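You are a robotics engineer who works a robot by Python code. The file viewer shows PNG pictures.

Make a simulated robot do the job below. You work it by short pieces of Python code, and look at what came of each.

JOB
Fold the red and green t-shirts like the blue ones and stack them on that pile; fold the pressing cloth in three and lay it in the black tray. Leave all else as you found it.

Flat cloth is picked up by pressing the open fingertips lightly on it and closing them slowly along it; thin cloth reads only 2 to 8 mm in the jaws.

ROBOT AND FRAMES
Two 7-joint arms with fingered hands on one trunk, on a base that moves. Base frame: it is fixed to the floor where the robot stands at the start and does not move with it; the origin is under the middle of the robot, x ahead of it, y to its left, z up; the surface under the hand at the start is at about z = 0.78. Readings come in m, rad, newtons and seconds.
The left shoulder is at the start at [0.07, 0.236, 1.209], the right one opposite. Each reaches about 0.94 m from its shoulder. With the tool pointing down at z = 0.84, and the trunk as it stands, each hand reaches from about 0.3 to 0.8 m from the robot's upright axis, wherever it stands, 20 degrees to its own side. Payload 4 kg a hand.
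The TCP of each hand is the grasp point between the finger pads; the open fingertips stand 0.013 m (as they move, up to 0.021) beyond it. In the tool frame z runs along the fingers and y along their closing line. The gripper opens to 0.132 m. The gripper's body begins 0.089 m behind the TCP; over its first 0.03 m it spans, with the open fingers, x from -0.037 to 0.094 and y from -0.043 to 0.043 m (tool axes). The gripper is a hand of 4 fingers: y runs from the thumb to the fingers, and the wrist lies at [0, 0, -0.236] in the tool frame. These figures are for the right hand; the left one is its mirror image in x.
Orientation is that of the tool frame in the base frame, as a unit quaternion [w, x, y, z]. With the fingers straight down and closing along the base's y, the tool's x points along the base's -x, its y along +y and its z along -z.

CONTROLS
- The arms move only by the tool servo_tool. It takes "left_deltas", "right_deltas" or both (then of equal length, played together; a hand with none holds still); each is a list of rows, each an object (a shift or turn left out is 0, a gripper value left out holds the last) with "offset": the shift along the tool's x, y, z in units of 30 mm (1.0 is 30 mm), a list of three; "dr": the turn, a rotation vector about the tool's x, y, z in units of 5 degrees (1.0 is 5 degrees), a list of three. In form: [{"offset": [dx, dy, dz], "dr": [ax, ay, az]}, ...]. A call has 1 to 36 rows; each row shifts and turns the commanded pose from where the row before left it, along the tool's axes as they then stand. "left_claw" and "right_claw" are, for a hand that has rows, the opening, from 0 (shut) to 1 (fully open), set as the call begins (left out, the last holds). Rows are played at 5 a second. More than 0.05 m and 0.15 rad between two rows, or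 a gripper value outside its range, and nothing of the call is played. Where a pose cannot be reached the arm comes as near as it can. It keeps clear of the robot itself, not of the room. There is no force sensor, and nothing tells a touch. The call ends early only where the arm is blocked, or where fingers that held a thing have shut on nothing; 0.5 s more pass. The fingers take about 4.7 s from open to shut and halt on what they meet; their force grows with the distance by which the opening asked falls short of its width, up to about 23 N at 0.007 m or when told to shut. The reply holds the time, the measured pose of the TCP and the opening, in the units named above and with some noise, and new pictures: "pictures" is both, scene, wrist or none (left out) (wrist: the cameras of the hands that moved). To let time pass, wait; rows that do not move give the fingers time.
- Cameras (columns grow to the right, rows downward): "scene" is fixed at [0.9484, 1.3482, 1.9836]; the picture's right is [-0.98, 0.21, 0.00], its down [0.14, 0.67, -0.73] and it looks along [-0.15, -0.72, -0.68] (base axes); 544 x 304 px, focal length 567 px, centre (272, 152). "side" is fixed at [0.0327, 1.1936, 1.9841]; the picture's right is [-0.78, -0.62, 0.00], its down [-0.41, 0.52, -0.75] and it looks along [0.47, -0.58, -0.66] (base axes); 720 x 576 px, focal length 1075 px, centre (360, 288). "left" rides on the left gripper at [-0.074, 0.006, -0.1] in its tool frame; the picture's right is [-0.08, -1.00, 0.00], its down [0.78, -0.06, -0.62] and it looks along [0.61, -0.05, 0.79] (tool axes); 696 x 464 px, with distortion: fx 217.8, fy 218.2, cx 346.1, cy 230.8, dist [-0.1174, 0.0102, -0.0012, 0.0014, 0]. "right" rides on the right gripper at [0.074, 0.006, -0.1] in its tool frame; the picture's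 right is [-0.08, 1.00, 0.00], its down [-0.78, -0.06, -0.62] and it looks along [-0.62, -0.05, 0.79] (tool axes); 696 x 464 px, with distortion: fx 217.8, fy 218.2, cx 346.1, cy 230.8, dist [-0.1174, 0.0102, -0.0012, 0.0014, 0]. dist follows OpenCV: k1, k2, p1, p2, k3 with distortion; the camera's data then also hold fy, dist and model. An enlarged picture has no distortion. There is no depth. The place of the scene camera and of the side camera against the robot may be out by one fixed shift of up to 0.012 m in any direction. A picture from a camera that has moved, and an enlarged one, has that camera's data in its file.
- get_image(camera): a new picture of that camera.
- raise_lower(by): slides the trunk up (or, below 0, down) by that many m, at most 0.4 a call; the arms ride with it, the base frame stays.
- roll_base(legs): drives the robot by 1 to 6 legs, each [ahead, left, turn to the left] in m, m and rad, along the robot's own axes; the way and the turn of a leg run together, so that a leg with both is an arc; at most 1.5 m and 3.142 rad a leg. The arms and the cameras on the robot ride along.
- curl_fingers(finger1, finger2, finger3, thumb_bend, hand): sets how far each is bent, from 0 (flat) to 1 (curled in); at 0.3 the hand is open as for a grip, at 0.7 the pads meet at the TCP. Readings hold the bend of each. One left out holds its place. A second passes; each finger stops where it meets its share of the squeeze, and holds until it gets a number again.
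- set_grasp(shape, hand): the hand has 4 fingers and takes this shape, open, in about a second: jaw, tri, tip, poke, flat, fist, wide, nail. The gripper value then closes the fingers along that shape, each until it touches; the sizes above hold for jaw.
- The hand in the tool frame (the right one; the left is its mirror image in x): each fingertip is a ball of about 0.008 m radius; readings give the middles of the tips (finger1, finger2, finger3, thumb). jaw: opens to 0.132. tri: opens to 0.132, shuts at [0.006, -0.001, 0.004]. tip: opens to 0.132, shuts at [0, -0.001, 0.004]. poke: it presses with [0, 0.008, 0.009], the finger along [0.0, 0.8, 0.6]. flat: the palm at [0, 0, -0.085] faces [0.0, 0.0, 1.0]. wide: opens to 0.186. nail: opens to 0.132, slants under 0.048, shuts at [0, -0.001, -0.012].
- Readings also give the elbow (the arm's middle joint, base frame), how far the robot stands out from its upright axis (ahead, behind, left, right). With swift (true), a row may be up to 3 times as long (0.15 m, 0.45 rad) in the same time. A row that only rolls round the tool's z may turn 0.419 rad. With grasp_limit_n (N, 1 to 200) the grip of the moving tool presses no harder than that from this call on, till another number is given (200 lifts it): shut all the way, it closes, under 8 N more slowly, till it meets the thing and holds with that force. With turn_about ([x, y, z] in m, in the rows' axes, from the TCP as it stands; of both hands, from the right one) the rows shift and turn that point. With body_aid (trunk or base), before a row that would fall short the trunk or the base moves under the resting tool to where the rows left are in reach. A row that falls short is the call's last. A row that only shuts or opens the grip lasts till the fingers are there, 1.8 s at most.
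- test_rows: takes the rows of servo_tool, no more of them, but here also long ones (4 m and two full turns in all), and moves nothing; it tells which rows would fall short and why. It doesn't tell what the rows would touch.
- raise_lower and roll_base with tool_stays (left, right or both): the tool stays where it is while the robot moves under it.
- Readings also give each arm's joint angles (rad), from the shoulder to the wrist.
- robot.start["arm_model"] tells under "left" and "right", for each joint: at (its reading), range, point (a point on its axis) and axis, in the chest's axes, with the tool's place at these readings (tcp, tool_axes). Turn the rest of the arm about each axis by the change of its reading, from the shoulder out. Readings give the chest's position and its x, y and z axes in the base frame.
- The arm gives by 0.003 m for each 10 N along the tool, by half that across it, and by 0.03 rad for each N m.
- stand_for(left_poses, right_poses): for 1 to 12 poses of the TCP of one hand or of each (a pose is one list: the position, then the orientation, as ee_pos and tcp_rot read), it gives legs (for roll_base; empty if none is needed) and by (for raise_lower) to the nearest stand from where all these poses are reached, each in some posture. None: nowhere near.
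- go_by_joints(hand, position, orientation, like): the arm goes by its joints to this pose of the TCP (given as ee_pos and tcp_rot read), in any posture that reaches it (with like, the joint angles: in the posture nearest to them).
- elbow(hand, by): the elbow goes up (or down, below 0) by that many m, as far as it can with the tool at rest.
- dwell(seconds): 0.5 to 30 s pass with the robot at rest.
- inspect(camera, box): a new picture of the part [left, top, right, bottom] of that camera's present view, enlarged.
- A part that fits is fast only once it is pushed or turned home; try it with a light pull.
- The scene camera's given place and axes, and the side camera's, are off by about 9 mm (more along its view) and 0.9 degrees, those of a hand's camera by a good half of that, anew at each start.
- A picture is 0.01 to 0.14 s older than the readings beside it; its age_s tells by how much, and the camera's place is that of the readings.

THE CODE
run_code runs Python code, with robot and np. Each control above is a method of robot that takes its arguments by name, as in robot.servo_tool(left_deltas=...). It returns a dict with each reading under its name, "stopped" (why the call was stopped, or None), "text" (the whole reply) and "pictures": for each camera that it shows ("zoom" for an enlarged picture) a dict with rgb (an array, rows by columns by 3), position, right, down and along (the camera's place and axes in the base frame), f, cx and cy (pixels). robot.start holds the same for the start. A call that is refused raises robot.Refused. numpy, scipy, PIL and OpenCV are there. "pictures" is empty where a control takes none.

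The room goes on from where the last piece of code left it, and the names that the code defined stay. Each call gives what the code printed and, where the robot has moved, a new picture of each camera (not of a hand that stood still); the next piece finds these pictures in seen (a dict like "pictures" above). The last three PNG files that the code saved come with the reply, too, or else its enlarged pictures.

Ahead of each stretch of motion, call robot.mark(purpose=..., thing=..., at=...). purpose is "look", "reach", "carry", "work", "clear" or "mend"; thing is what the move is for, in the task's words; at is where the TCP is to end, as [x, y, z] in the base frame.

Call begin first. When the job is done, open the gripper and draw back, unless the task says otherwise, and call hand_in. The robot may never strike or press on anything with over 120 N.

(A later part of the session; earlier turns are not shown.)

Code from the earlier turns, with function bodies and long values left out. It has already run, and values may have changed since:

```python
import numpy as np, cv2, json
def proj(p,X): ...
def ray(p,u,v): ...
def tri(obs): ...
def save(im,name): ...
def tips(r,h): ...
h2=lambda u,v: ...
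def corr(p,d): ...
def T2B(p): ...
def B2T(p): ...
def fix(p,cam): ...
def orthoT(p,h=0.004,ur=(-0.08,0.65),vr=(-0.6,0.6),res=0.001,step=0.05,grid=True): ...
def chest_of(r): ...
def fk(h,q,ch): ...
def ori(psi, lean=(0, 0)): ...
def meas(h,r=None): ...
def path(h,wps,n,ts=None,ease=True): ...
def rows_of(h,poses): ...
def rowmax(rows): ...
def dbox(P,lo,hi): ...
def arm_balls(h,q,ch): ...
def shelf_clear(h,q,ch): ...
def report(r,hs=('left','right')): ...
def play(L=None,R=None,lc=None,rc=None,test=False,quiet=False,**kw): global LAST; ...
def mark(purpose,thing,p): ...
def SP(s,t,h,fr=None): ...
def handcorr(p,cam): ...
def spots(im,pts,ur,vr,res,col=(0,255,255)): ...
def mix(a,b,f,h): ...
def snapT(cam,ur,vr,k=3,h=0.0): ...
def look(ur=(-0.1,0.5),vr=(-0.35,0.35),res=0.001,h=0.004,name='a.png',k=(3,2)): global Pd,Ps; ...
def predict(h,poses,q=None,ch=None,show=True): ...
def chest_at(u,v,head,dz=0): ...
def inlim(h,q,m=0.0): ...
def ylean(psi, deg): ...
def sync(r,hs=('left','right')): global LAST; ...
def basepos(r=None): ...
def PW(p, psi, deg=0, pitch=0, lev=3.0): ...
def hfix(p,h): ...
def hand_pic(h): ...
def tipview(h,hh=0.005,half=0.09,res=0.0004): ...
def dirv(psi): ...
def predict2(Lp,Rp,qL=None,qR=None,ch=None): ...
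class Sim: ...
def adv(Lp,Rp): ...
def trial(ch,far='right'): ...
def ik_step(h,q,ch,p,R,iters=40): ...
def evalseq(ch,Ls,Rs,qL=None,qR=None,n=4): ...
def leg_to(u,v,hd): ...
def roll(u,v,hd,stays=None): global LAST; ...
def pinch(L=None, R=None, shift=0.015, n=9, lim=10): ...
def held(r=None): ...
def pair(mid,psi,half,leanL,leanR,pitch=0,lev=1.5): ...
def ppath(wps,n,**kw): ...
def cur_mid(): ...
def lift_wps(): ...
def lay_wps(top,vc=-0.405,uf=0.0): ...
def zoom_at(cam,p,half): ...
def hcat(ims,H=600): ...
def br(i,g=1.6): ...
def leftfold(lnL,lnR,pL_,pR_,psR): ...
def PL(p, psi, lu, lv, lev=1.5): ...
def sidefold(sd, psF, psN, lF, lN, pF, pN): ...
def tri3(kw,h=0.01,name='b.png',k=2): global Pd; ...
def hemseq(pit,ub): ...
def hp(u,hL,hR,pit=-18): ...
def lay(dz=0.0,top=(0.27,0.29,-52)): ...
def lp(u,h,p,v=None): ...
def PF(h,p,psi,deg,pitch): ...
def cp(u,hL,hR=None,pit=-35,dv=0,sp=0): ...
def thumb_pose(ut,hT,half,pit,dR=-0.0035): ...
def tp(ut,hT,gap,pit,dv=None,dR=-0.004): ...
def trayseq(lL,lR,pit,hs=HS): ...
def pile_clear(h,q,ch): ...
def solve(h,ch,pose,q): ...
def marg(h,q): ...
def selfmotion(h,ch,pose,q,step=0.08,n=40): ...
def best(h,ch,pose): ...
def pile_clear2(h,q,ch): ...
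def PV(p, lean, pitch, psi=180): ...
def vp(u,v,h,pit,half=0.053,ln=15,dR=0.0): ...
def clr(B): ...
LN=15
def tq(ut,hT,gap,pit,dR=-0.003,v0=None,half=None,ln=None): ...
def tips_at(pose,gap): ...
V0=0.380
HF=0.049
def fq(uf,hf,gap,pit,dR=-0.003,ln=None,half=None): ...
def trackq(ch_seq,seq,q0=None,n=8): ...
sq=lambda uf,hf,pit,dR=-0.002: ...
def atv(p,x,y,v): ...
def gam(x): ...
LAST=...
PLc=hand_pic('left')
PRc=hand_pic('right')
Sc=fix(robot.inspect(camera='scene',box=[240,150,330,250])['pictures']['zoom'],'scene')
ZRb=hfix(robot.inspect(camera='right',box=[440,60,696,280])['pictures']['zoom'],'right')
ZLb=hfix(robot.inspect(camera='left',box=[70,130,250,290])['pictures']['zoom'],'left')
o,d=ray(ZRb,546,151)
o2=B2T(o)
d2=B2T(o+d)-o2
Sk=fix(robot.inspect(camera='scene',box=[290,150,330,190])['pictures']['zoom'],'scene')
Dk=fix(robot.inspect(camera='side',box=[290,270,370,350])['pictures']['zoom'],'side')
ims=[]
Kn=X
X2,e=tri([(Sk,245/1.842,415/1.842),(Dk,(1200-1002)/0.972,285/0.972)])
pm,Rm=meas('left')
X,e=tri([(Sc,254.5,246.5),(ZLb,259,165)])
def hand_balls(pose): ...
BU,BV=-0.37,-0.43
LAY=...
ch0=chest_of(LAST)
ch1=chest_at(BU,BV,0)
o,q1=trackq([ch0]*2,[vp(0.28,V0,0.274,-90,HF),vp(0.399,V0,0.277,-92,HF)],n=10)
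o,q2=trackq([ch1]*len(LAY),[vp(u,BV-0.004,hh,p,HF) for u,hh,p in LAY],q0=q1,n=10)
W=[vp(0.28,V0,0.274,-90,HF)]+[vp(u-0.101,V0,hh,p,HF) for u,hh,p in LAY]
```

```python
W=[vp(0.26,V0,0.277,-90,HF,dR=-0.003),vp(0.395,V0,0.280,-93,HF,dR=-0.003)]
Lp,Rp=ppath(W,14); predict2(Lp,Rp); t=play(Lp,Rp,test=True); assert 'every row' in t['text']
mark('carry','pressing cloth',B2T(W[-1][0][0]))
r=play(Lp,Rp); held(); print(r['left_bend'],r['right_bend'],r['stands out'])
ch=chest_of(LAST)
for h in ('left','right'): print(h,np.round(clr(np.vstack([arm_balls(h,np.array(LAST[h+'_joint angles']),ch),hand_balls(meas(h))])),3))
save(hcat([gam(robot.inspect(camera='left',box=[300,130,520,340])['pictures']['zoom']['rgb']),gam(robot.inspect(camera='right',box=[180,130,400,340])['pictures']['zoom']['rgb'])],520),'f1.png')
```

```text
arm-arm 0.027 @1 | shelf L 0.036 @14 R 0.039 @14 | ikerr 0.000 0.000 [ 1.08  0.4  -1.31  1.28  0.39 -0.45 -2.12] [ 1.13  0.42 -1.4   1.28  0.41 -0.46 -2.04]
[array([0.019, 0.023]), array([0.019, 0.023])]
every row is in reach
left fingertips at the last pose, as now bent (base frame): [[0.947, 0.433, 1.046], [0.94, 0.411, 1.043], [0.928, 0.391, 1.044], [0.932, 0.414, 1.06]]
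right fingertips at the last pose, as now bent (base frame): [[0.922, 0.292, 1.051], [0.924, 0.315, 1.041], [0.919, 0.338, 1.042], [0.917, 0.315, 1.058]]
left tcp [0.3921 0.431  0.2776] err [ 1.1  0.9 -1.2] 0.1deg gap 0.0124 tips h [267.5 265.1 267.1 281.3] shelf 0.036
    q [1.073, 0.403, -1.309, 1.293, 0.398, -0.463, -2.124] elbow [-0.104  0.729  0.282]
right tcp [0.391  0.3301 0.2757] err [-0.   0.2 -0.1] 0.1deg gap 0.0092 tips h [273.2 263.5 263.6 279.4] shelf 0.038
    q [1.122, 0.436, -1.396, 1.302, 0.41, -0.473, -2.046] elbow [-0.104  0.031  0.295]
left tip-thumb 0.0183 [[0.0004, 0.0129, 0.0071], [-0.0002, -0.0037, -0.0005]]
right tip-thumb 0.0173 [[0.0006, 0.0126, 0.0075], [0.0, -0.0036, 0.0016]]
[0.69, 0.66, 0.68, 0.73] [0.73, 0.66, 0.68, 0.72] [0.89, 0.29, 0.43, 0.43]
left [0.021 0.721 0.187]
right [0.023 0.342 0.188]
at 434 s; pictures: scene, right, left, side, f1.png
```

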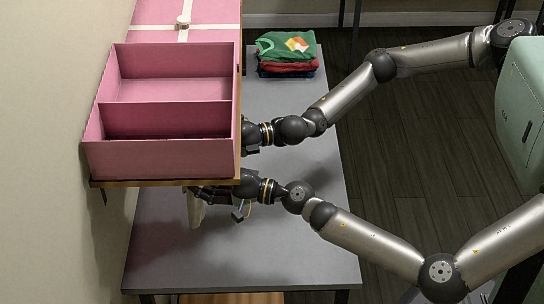

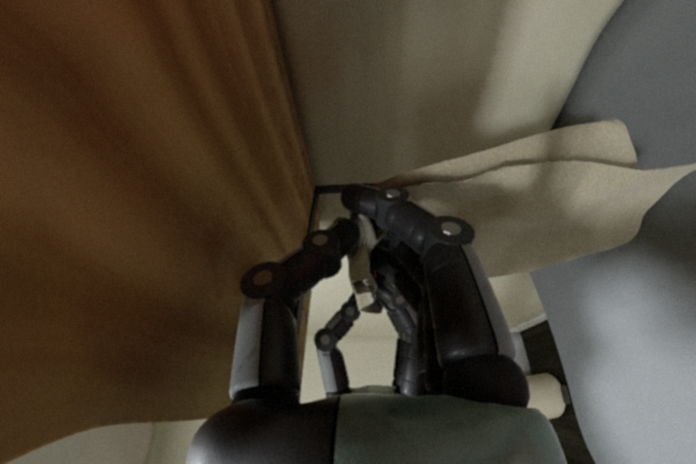

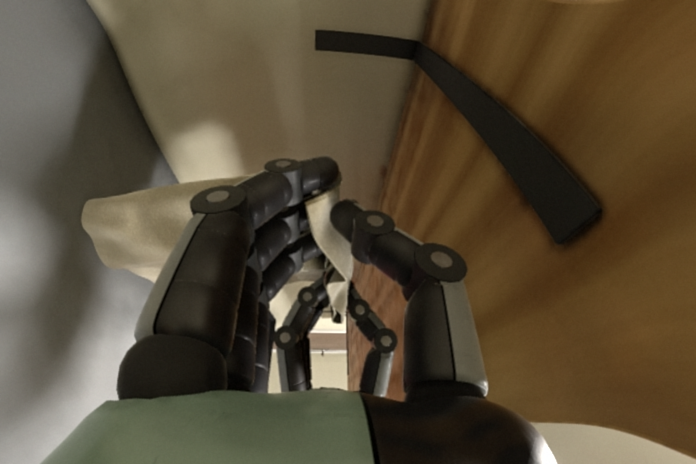

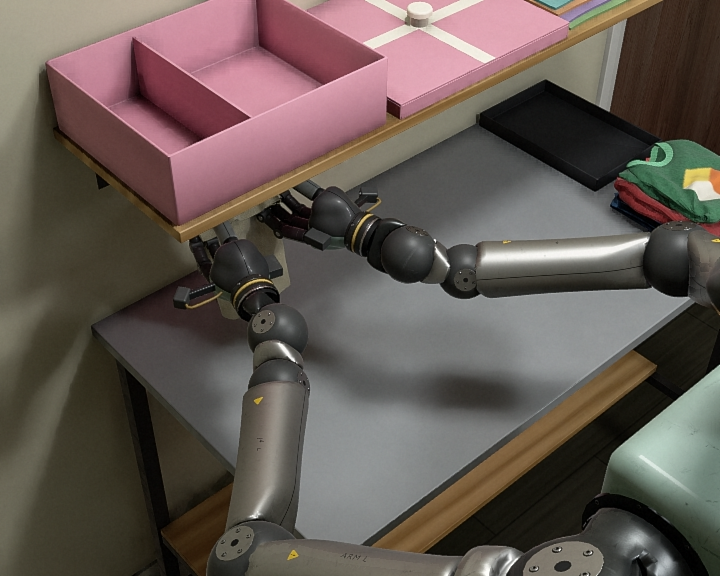

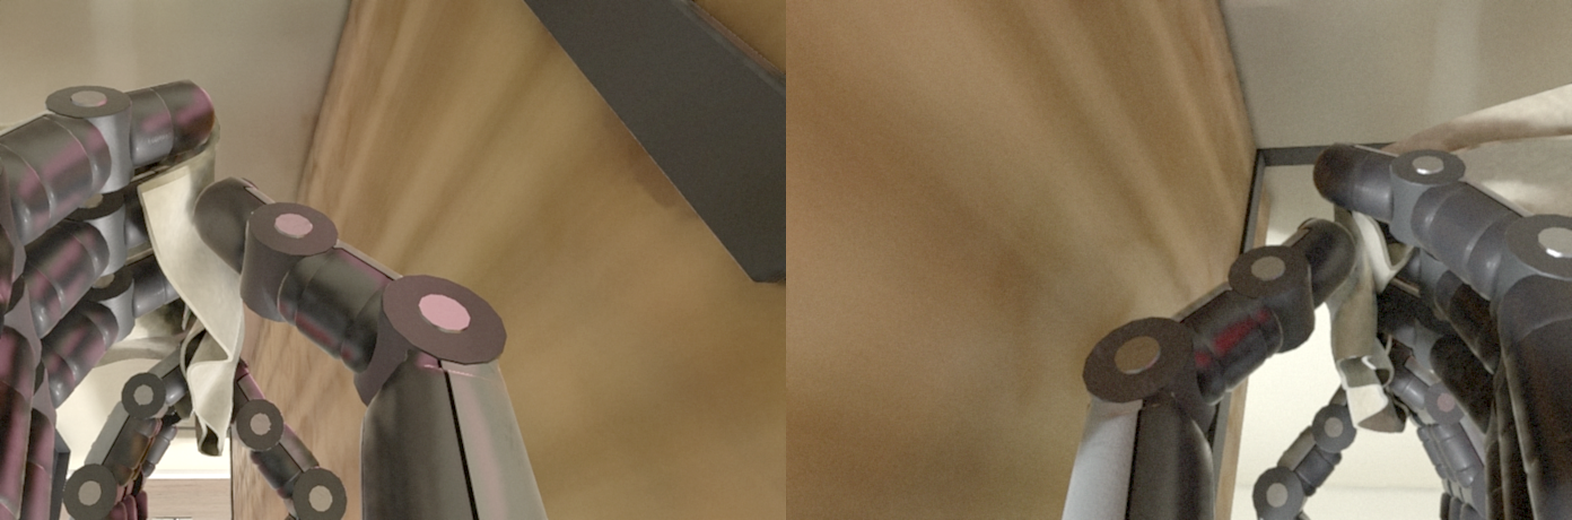

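```python
mark('carry','pressing cloth',[0.492,-0.416,0.277])
r=roll(-0.37,-0.412,0); print(r['stopped']); held(); print(r['left_bend'],r['right_bend'])
Dz=fix(robot.inspect(camera='side',box=[455,50,675,215])['pictures']['zoom'],'side'); save(gam(Dz['rgb']),'f1.png')
ZRb=hand_pic('right'); ZLb=hand_pic('left')
save(np.hstack([gam(ZLb['rgb']),gam(ZRb['rgb'])]),'f2.png')
```

```text
base [-0.3738 -0.4228 -0.2811]
left tcp [ 0.4918 -0.3814  0.2775] err [0. 0. 0.] 0.0deg gap 0.0122 tips h [267.4 265.  267.  281.2] shelf 0.035
    q [1.073, 0.403, -1.309, 1.295, 0.398, -0.464, -2.126] elbow [-0.005 -0.083  0.282]
right tcp [ 0.4908 -0.4818  0.2751] err [0. 0. 0.] 0.0deg gap 0.0092 tips h [272.6 262.9 263.  278.8] shelf 0.037
    q [1.122, 0.436, -1.396, 1.302, 0.41, -0.473, -2.047] elbow [-0.004 -0.781  0.295]
None
left tip-thumb 0.0183 [[0.0004, 0.0129, 0.0071], [-0.0002, -0.0037, -0.0005]]
right tip-thumb 0.0173 [[0.0006, 0.0126, 0.0075], [0.0, -0.0036, 0.0016]]
[0.69, 0.66, 0.68, 0.73] [0.73, 0.66, 0.68, 0.72]
at 440 s; pictures: scene, right, left, side, f1.png, f2.png
```

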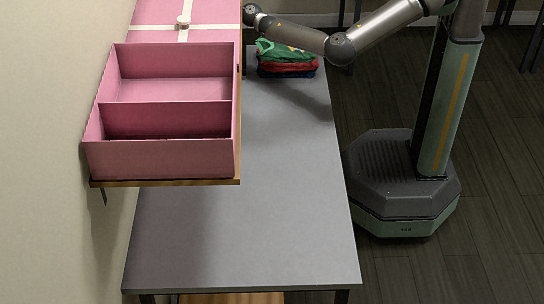

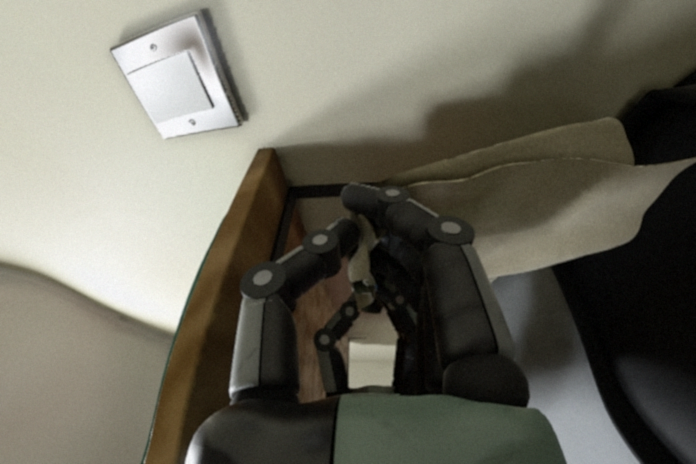

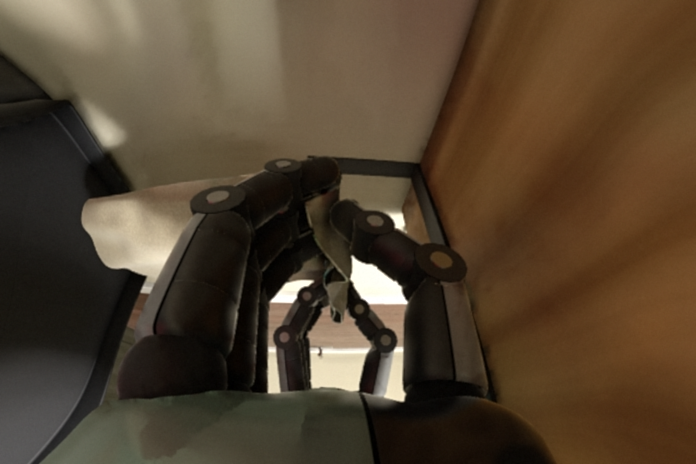

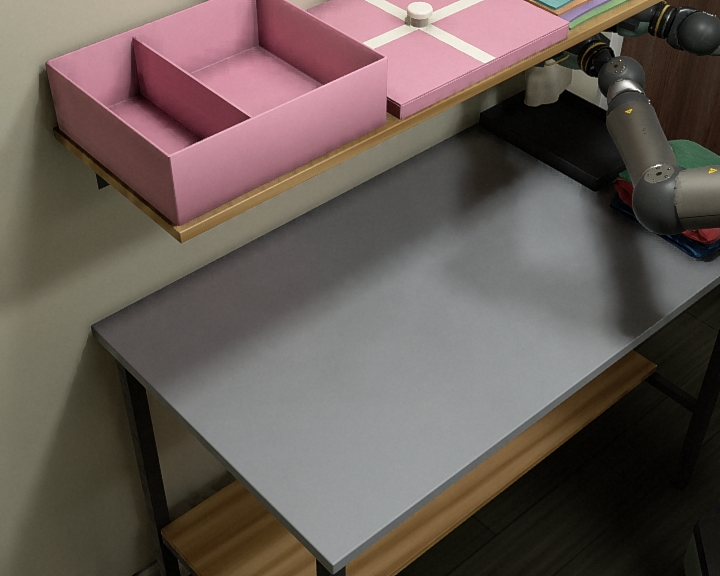

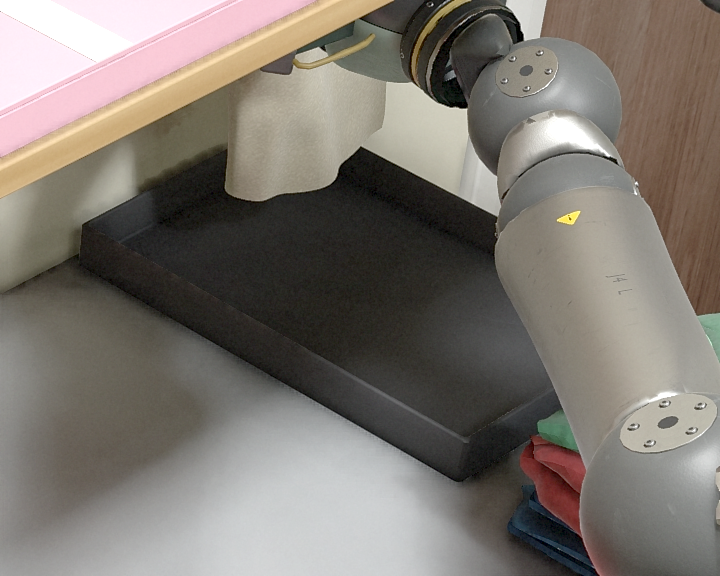

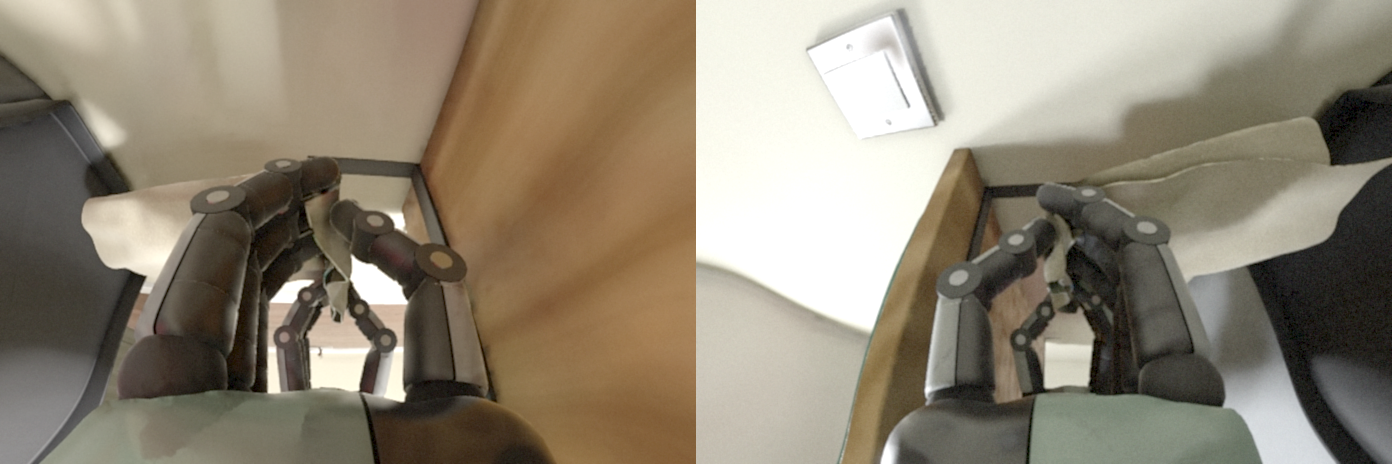

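```python
kw=dict(ur=(0.24,0.64),vr=(-0.60,-0.28),res=0.0007)
save(np.hstack([gam(gam(orthoT(p,0.032,**kw))) for p in (Dz,ZLb,ZRb)]),'g1.png')
X,e=tri([(Dz,226,190),(ZLb,86,203)]); print('crease2 bottom',B2T(X).round(3),np.round(e,3))
o,d=ray(Dz,384,122); o2=B2T(o); d2=B2T(o+d)-o2
print('free corner (side)',[(o2+d2*(hh-o2[2])/d2[2]).round(3) for hh in (0.03,0.04,0.05,0.06)])
o,d=ray(ZRb,613,119); o2=B2T(o); d2=B2T(o+d)-o2
print('crease1 (right cam)',[(o2+d2*(hh-o2[2])/d2[2]).round(3) for hh in (0.05,0.06,0.07,0.08)])
for nm,(x,y) in {'far-left':(82,225),'far-right':(361,147),'near-left':(465,440)}.items():
    o,d=ray(Dz,x,y); o2=B2T(o); d2=B2T(o+d)-o2; print(nm,(o2+d2*(0.032-o2[2])/d2[2]).round(3))
X,e=tri([(ZLb,418,170),(ZRb,289,191)]); print('bracket corner',B2T(X).round(3),np.round(e,3))
```

```text
crease2 bottom [ 0.524 -0.403  0.058] [0.003 0.003]
free corner (side) [array([ 0.542, -0.573,  0.03 ]), array([ 0.532, -0.559,  0.04 ]), array([ 0.523, -0.545,  0.05 ]), array([ 0.513, -0.532,  0.06 ])]
crease1 (right cam) [array([ 0.582, -0.511,  0.05 ]), array([ 0.575, -0.515,  0.06 ]), array([ 0.567, -0.518,  0.07 ]), array([ 0.56 , -0.521,  0.08 ])]
far-left [ 0.584 -0.339  0.032]
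far-right [ 0.53  -0.536  0.032]
near-left [ 0.289 -0.34   0.032]
bracket corner [ 0.592 -0.42   0.356] [0.005 0.005]
at 440 s; pictures: g1.png
```

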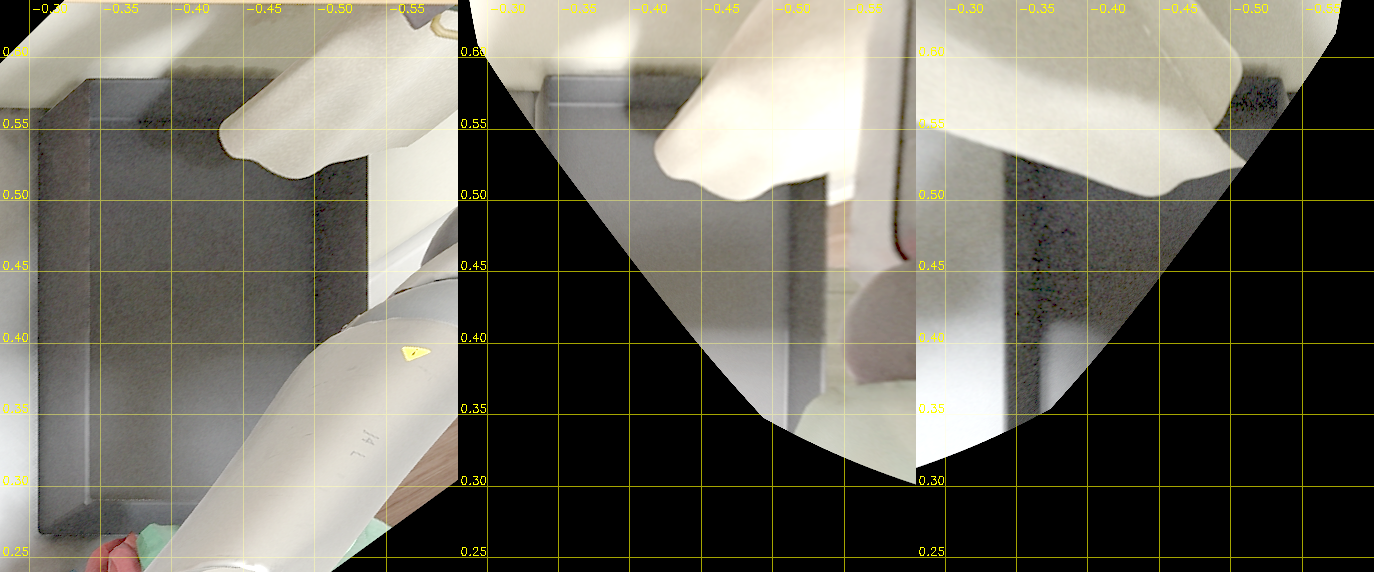

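```python
def lp(u,v,h,pit,phi,off=0.012,dR=-0.003):
    a=np.radians(phi)
    return PV([u-off/2*np.sin(a),v+HF,h+off/2*np.cos(a)],LN,pit),PV([u+off/2*np.sin(a),v-HF,h+dR-off/2*np.cos(a)],-LN,pit)
W=[lp(0.515,-0.424,0.266,-92,0),lp(0.530,-0.421,0.243,-89,0),lp(0.524,-0.423,0.218,-85,8),lp(0.500,-0.428,0.196,-78,22)]
Lp,Rp=ppath(W,15,ts=[0,4.5,8,11.5,15]); predict2(Lp,Rp); t=play(Lp,Rp,test=True); assert 'every row' in t['text']
o,q=trackq([chest_of(LAST)]*len(W),W); print(o.round(3))
assert o[:,3].min()>0.012 and o[:,5].min()>0.03
mark('carry','pressing cloth',B2T(W[-1][0][0]))
r=play(Lp,Rp); held()
def trayview(name='f1.png'):
    global Dz,ZLb,ZRb
    Dz=fix(robot.inspect(camera='side',box=[470,65,650,205])['pictures']['zoom'],'side'); save(gam(Dz['rgb']),name)
    ZRb=hand_pic('right'); ZLb=hand_pic('left')
    kw=dict(ur=(0.24,0.64),vr=(-0.60,-0.28),res=0.0007)
    save(np.hstack([gam(orthoT(p,0.008,**kw)) for p in (Dz,ZLb,ZRb)]),'g1.png')
trayview()
```

```text
arm-arm 0.028 @1 | shelf L 0.037 @1 R 0.040 @1 | ikerr 0.000 0.000 [ 1.05  0.39 -1.24  1.24  0.1  -0.52 -1.96] [ 1.09  0.38 -1.34  1.19  0.13 -0.49 -1.9 ]
[array([0.012, 0.041]), array([0.011, 0.041])]
every row is in reach
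left fingertips at the last pose, as now bent (base frame): [[0.915, -0.38, 0.968], [0.907, -0.402, 0.965], [0.896, -0.422, 0.969], [0.904, -0.4, 0.984]]
right fingertips at the last pose, as now bent (base frame): [[0.896, -0.522, 0.961], [0.896, -0.499, 0.952], [0.892, -0.476, 0.954], [0.894, -0.5, 0.969]]
[[0.    0.691 0.465 0.02  0.093 0.068]
 [0.    0.584 0.401 0.029 0.09  0.054]
 [0.    0.587 0.403 0.05  0.084 0.054]
 [0.    0.623 0.523 0.061 0.085 0.063]]
left tcp [ 0.4936 -0.3779  0.202 ] err [-0.  -0.   0.6] 0.1deg gap 0.0122 tips h [189.3 188.  191.9 205.7] shelf 0.059
    q [1.051, 0.398, -1.241, 1.26, 0.106, -0.534, -1.967] elbow [-0.008 -0.083  0.277]
right tcp [ 0.4976 -0.4779  0.1876] err [-0.5  0.2  0.3] 0.1deg gap 0.0092 tips h [182.9 173.7 176.  190.8] shelf 0.074
    q [1.087, 0.396, -1.335, 1.213, 0.134, -0.501, -1.897] elbow [-0.004 -0.768  0.284]
left tip-thumb 0.0183 [[0.0004, 0.0129, 0.0071], [-0.0002, -0.0037, -0.0005]]
right tip-thumb 0.0173 [[0.0006, 0.0126, 0.0075], [0.0, -0.0036, 0.0016]]
at 444 s; pictures: scene, right, left, side, f1.png, g1.png
```

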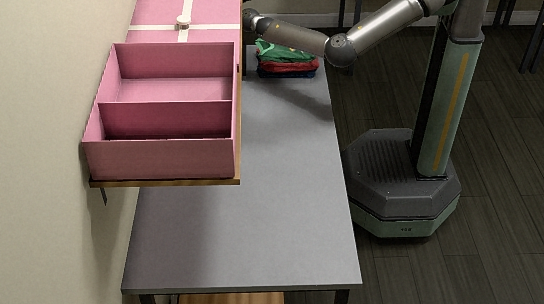

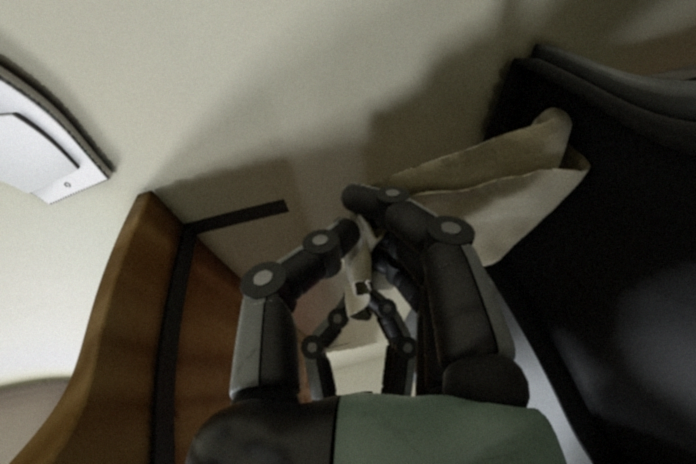

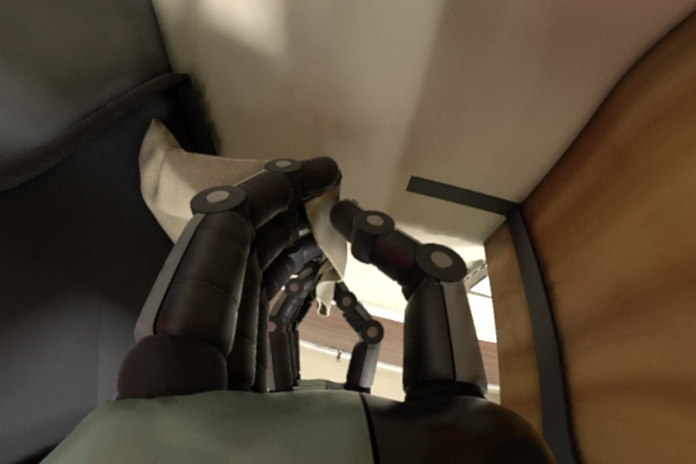

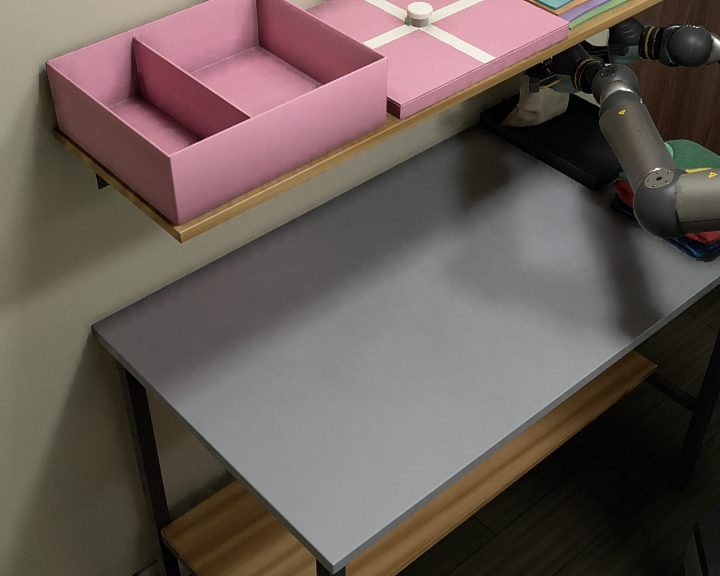

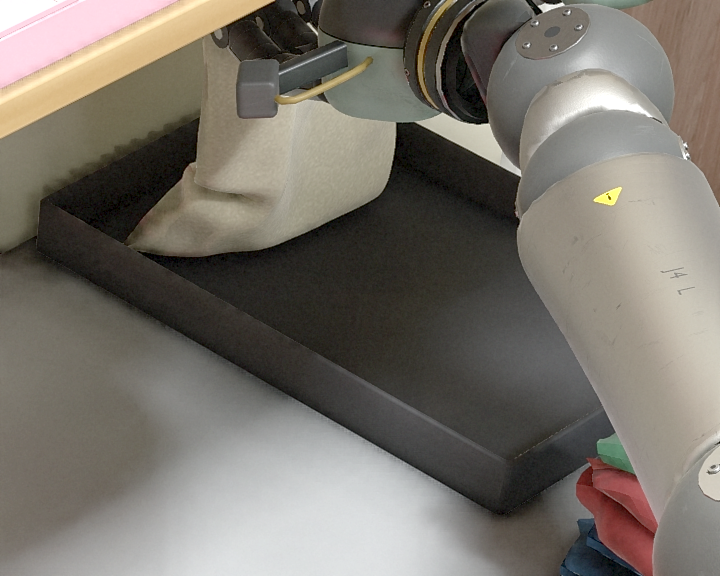

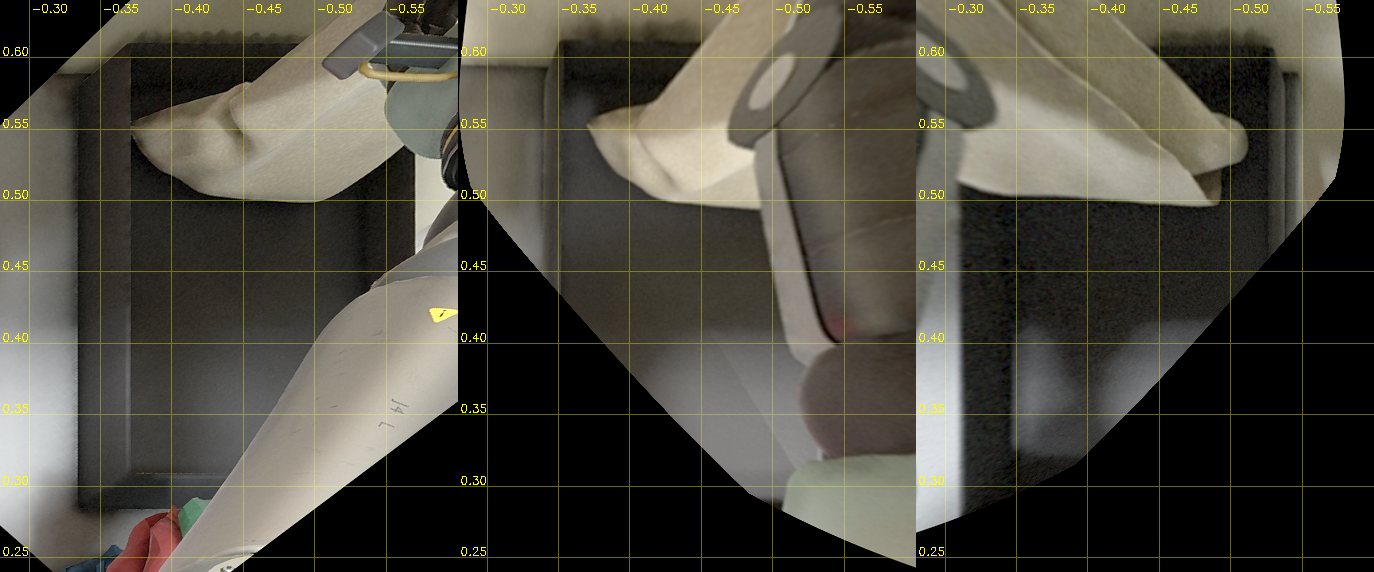

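```python
W=[lp(0.520,-0.429,0.219,-85,8),lp(0.546,-0.429,0.222,-88,0),lp(0.545,-0.430,0.196,-85,8),lp(0.505,-0.433,0.160,-72,30)]
Lp,Rp=ppath(W,15,ts=[0,3.5,7,10,15]); predict2(Lp,Rp); t=play(Lp,Rp,test=True); assert 'every row' in t['text']
o,q=trackq([chest_of(LAST)]*len(W),W); print(o.round(3))
assert o[:,3].min()>0.012 and o[:,5].min()>0.028
mark('carry','pressing cloth',B2T(W[-1][0][0]))
r=play(Lp,Rp); held()
trayview()
```

```text
arm-arm 0.029 @11 | shelf L 0.059 @2 R 0.073 @2 | ikerr 0.000 0.000 [ 1.05  0.35 -1.22  1.16 -0.01 -0.52 -1.91] [ 1.09  0.36 -1.31  1.11  0.01 -0.47 -1.83]
[array([0.015, 0.053]), array([0.014, 0.053])]
every row is in reach
left fingertips at the last pose, as now bent (base frame): [[0.917, -0.386, 0.931], [0.909, -0.407, 0.929], [0.899, -0.428, 0.933], [0.908, -0.405, 0.947]]
right fingertips at the last pose, as now bent (base frame): [[0.901, -0.528, 0.925], [0.9, -0.504, 0.916], [0.896, -0.482, 0.92], [0.899, -0.506, 0.934]]
[[0.    0.638 0.521 0.06  0.084 0.064]
 [0.    0.448 0.407 0.065 0.074 0.038]
 [0.    0.414 0.303 0.07  0.064 0.038]
 [0.    0.455 0.516 0.073 0.068 0.044]]
left tcp [ 0.4973 -0.3823  0.1656] err [-0.5  0.6  0.1] 0.4deg gap 0.0122 tips h [152.1 151.2 155.7 169.3] shelf 0.071
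    q [1.047, 0.356, -1.222, 1.182, 0.002, -0.536, -1.911] elbow [-0.003 -0.098  0.273]
right tcp [ 0.5036 -0.4835  0.1532] err [-0.2 -0.4  1.1] 0.2deg gap 0.0092 tips h [147.7 138.9 142.1 156.2] shelf 0.082
    q [1.086, 0.37, -1.307, 1.133, 0.012, -0.473, -1.833] elbow [-0.001 -0.759  0.284]
left tip-thumb 0.0183 [[0.0004, 0.0129, 0.0071], [-0.0002, -0.0037, -0.0005]]
right tip-thumb 0.0173 [[0.0006, 0.0126, 0.0075], [0.0, -0.0036, 0.0016]]
at 447 s; pictures: scene, right, left, side, f1.png, g1.png
```

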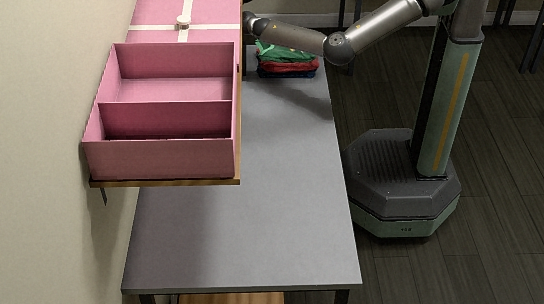

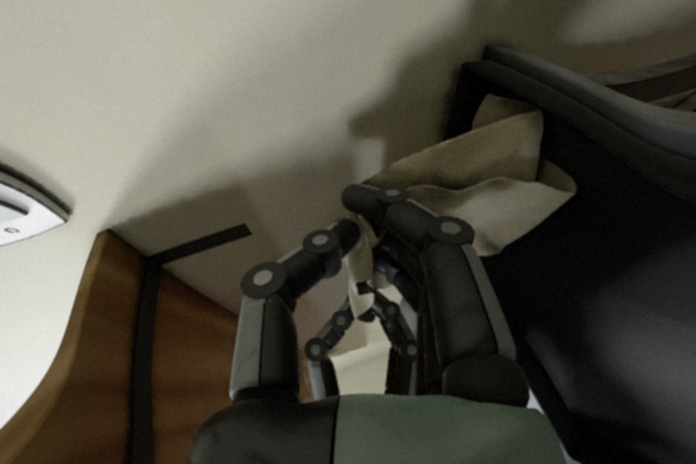

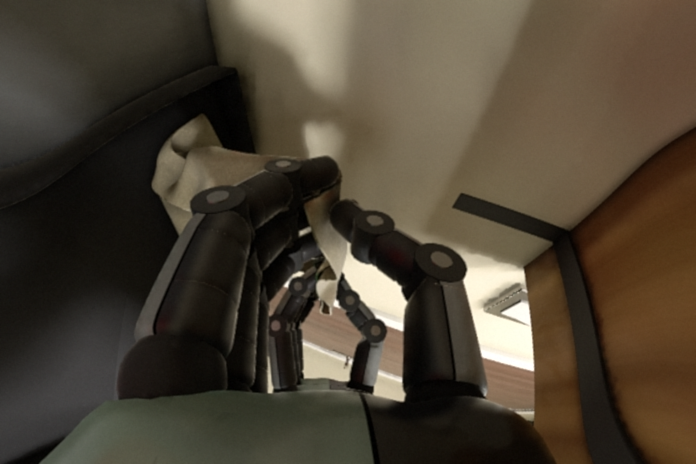

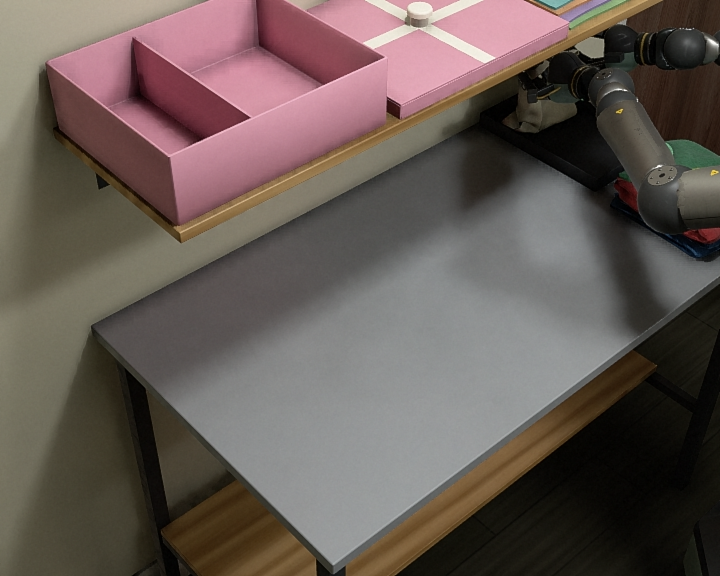

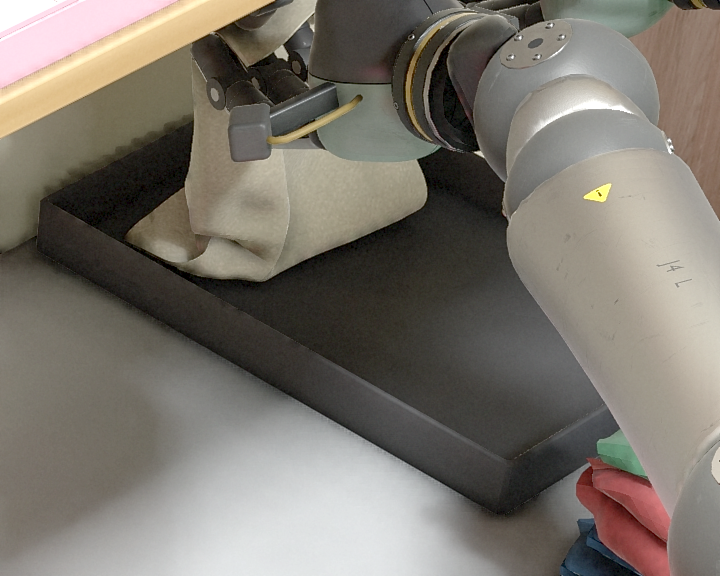

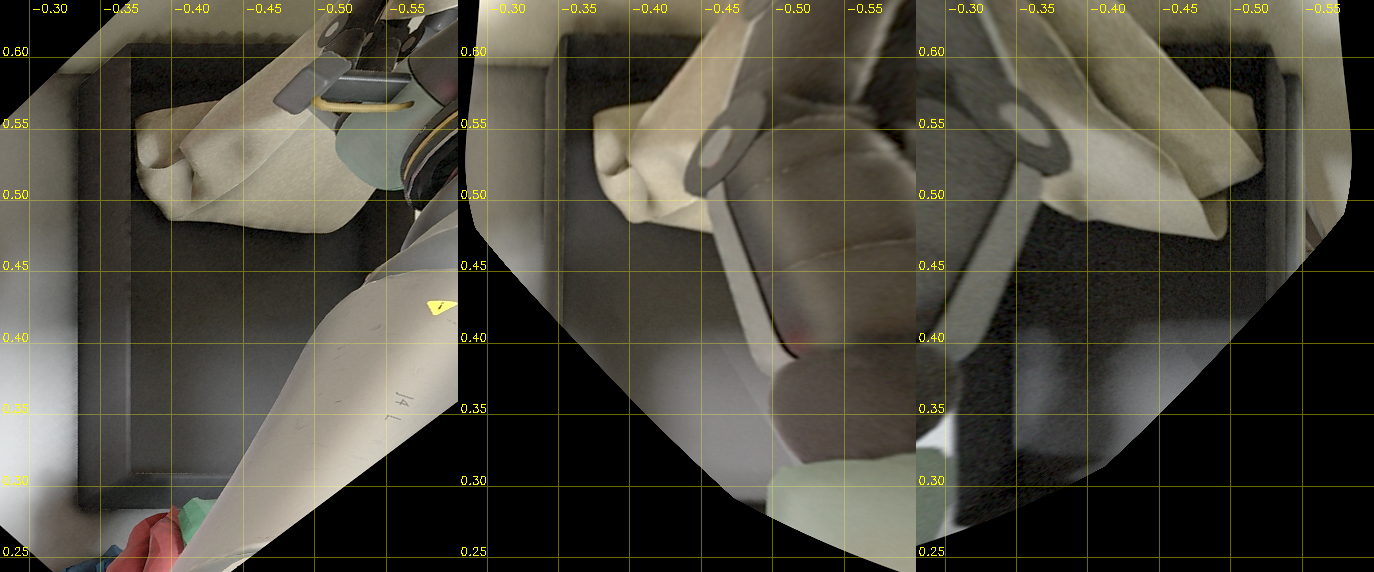

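```python
W=[lp(0.452,-0.437,0.134,-61,45),lp(0.402,-0.440,0.096,-47,58),lp(0.364,-0.441,0.055,-32,75)]
Lp,Rp=ppath(W,15,ts=[0,4.5,9.5,15]); predict2(Lp,Rp); t=play(Lp,Rp,test=True); assert 'every row' in t['text']
o,q=trackq([chest_of(LAST)]*len(W),W); print(o.round(3))
rim=lambda B: float((dbox(B2T(B[:,:3]),[0.289,-0.54,0],[0.297,-0.34,0.032])-B[:,3]).min())
print('rim',[round(rim(hand_balls(w)),3) for w in W[-1]])
assert o[:,3].min()>0.012 and o[:,4].min()>0.008
mark('carry','pressing cloth',B2T(W[-1][0][0]))
r=play(Lp,Rp); held()
trayview()
```

```text
arm-arm 0.028 @15 | shelf L 0.042 @15 R 0.035 @15 | ikerr 0.000 0.000 [ 0.95  0.3  -0.85  1.27 -1.03 -0.77 -1.37] [ 1.04  0.38 -1.01  1.24 -0.98 -0.63 -1.32]
[array([0.016, 0.057]), array([0.015, 0.057])]
every row is in reach
left fingertips at the last pose, as now bent (base frame): [[0.765, -0.369, 0.823], [0.757, -0.391, 0.825], [0.751, -0.412, 0.832], [0.768, -0.391, 0.839]]
right fingertips at the last pose, as now bent (base frame): [[0.759, -0.513, 0.823], [0.753, -0.489, 0.819], [0.753, -0.467, 0.826], [0.764, -0.492, 0.833]]
[[0.    0.711 0.687 0.068 0.07  0.089]
 [0.    0.791 0.779 0.062 0.041 0.141]
 [0.    0.436 0.784 0.035 0.009 0.187]]
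rim [0.016, 0.013]
left tcp [ 0.3554 -0.3908  0.0594] err [ 0.2  0.2 -0.1] 0.3deg gap 0.012 tips h [44.4 45.7 54.5 61.2] shelf 0.042
    q [0.951, 0.307, -0.855, 1.285, -1.04, -0.778, -1.351] elbow [-0.013 -0.108  0.252]
right tcp [ 0.3669 -0.4908  0.0549] err [0.1 0.3 1.5] 0.2deg gap 0.009 tips h [45.9 41.7 49.5 55.5] shelf 0.034
    q [1.044, 0.391, -1.019, 1.262, -0.99, -0.621, -1.295] elbow [-0.007 -0.77   0.28 ]
left tip-thumb 0.0193 [[0.0, 0.0141, 0.0076], [-0.0004, -0.0037, 0.0001]]
right tip-thumb 0.0181 [[-0.0004, 0.0135, 0.0075], [0.0, -0.0036, 0.0016]]
at 451 s; pictures: scene, right, left, side, f1.png, g1.png
```

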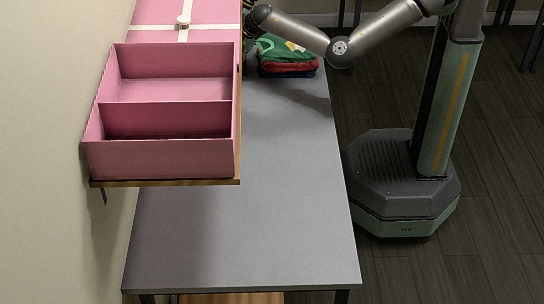

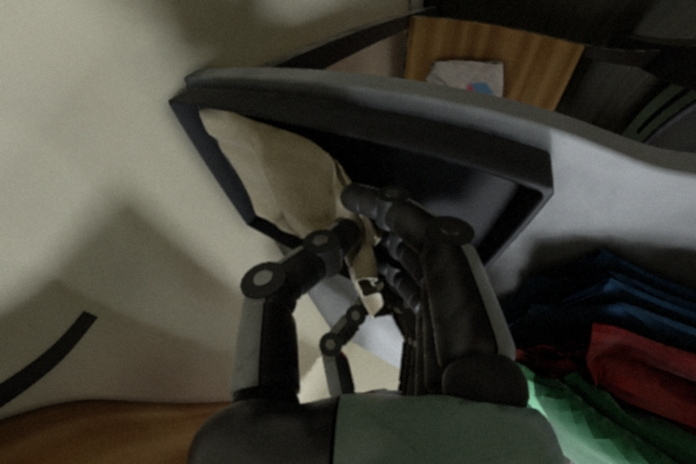

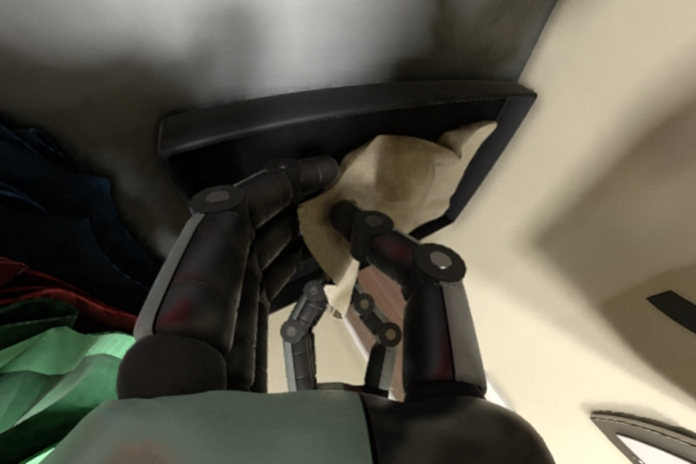

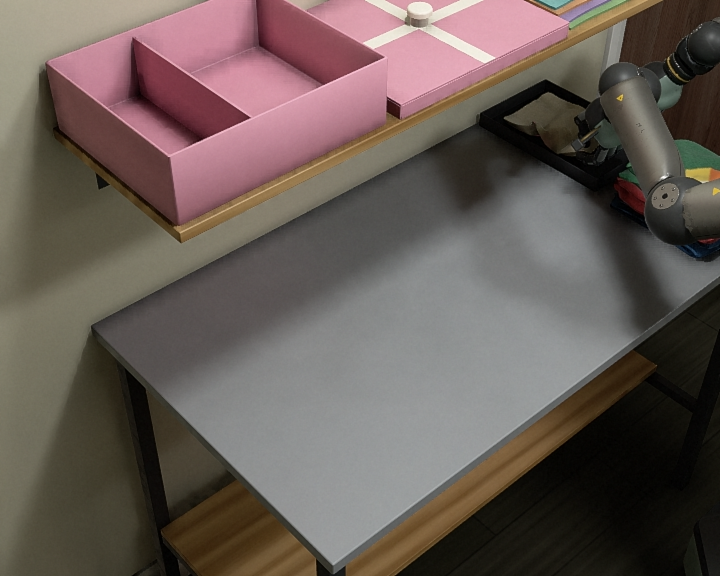

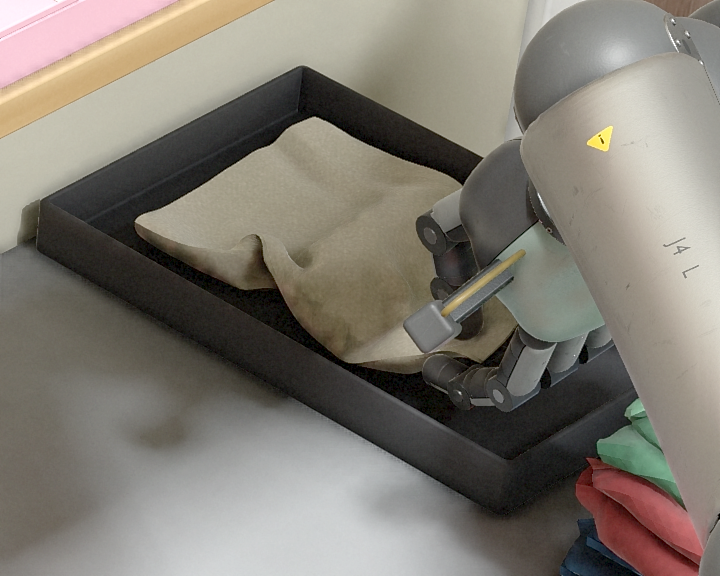

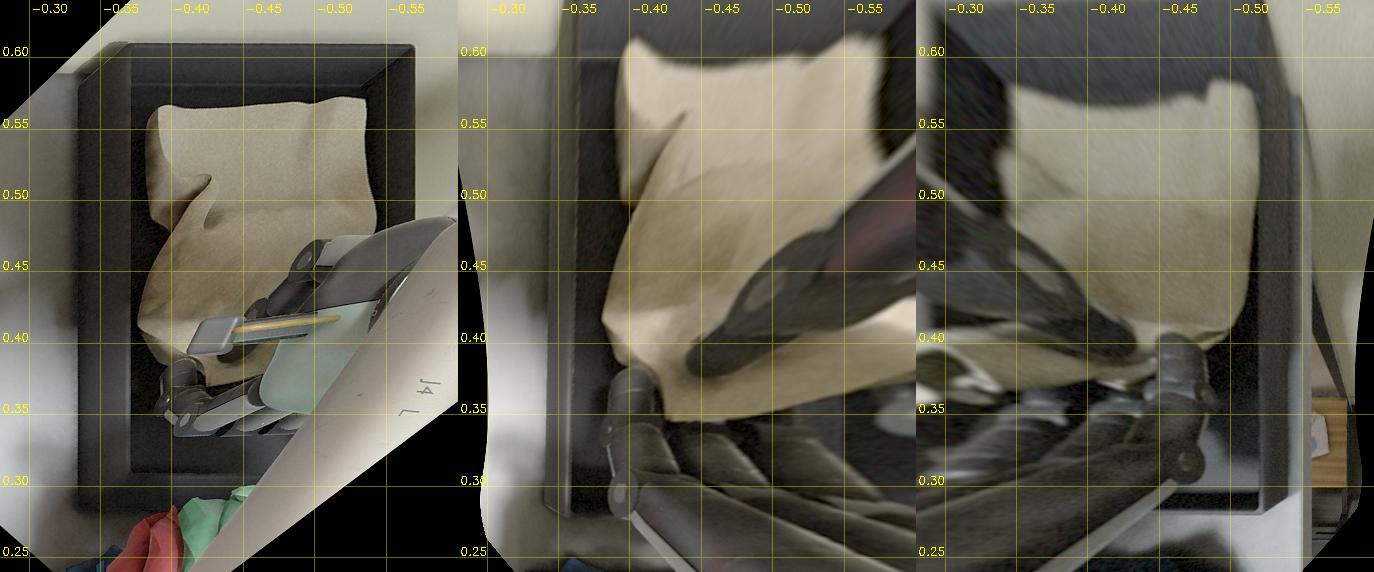

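```python
X,e=tri([(Dz,598,442),(ZLb,72,326)]); print('green corner?',B2T(X).round(3),np.round(e,3))
X,e=tri([(Dz,640,400),(ZLb,133,338)]); print('collar?',B2T(X).round(3),np.round(e,3))
X,e=tri([(Dz,258,236),(ZLb,460,157)]); print('kink top',B2T(X).round(3),np.round(e,3))
X,e=tri([(Dz,136,220),(ZLb,496,123)]); print('far-left corner',B2T(X).round(3),np.round(e,3))
X,e=tri([(Dz,316,117),(ZRb,201,111)]); print('far-right corner',B2T(X).round(3),np.round(e,3))
a=robot.inspect(camera='left',box=[0,230,240,464])['pictures']['zoom']['rgb']; b=robot.inspect(camera='right',box=[460,230,696,464])['pictures']['zoom']['rgb']
c=robot.inspect(camera='scene',box=[235,15,305,85])['pictures']['zoom']['rgb']
save(hcat([gam(a),gam(b),gam(c)],440),'h1.png')
save(gam(robot.inspect(camera='left',box=[330,100,520,240])['pictures']['zoom']['rgb']),'h2.png')
for uL,hL,pit in ((0.350,0.095,-30),(0.358,0.11,-34),(0.362,0.12,-38),(0.345,0.07,-22),(0.35,0.055,-26)):
    w=lp(uL+0.006,-0.441,hL,pit,70); o,q=trackq([chest_of(LAST)],[w]); print(uL,hL,pit,o.round(3),[round(rim(hand_balls(x)),3) for x in w])
```

```text
green corner? [ 0.246 -0.348  0.076] [0.011 0.011]
collar? [ 0.25  -0.377  0.078] [0.005 0.005]
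kink top [ 0.488 -0.395  0.039] [0.004 0.004]
far-left corner [ 0.551 -0.377  0.026] [0.005 0.005]
far-right corner [ 0.558 -0.52   0.016] [0.003 0.003]
0.35 0.095 -30 [[0.    0.241 0.788 0.008 0.003 0.208]] [0.045, 0.043]
0.358 0.11 -34 [[0.    0.301 0.809 0.016 0.007 0.207]] [0.06, 0.058]
0.362 0.12 -38 [[0.    0.379 0.832 0.027 0.008 0.208]] [0.068, 0.067]
0.345 0.07 -22 [[ 0.     0.161  0.774 -0.015  0.     0.207]] [0.024, 0.023]
0.35 0.055 -26 [[0.    0.286 0.774 0.011 0.003 0.206]] [0.011, 0.017]
at 451 s; pictures: h2.png
```

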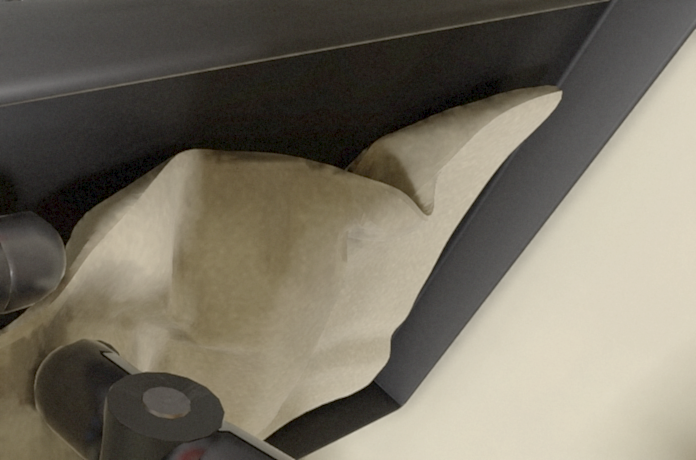

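```python
W=[(PV([0.347,-0.389,0.098],LN,-36),PV([0.368,-0.489,0.080],-LN,-36))]
Lp,Rp=ppath(W,7); predict2(Lp,Rp); t=play(Lp,Rp,test=True); assert 'every row' in t['text']
o,q=trackq([chest_of(LAST)]*len(W),W); print(o.round(3)); assert o[:,3].min()>0.015
mark('work','pressing cloth',B2T(W[-1][0][0]))
r=play(Lp,Rp); held()
trayview()
```

```text
arm-arm 0.029 @1 | shelf L 0.041 @3 R 0.035 @2 | ikerr 0.000 0.000 [ 0.95  0.35 -0.83  1.44 -1.09 -0.83 -1.28] [ 1.04  0.42 -1.02  1.36 -0.97 -0.67 -1.28]
[array([0.009, 0.014]), array([0.006, 0.014])]
every row is in reach
left fingertips at the last pose, as now bent (base frame): [[0.756, -0.365, 0.864], [0.746, -0.386, 0.865], [0.741, -0.407, 0.873], [0.756, -0.386, 0.88]]
right fingertips at the last pose, as now bent (base frame): [[0.758, -0.512, 0.852], [0.751, -0.487, 0.848], [0.752, -0.465, 0.855], [0.762, -0.491, 0.863]]
[[ 0.     0.375  0.829  0.034 -0.002  0.208]]
left tcp [ 0.3439 -0.3876  0.1006] err [ 0.1  0.3 -0.1] 0.2deg gap 0.012 tips h [ 85.4  86.4  94.7 102.6] shelf 0.046
    q [0.946, 0.358, -0.829, 1.45, -1.1, -0.833, -1.265] elbow [-0.018 -0.091  0.254]
right tcp [ 0.3649 -0.4899  0.0839] err [0.1 0.2 1.2] 0.2deg gap 0.009 tips h [75.1 70.2 77.6 84.8] shelf 0.037
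    q [1.045, 0.431, -1.014, 1.375, -0.979, -0.67, -1.269] elbow [-0.011 -0.783  0.283]
left tip-thumb 0.0193 [[0.0, 0.0141, 0.0076], [-0.0004, -0.0037, 0.0001]]
right tip-thumb 0.0181 [[-0.0004, 0.0135, 0.0075], [0.0, -0.0036, 0.0016]]
at 452 s; pictures: scene, right, left, side, f1.png, g1.png
```

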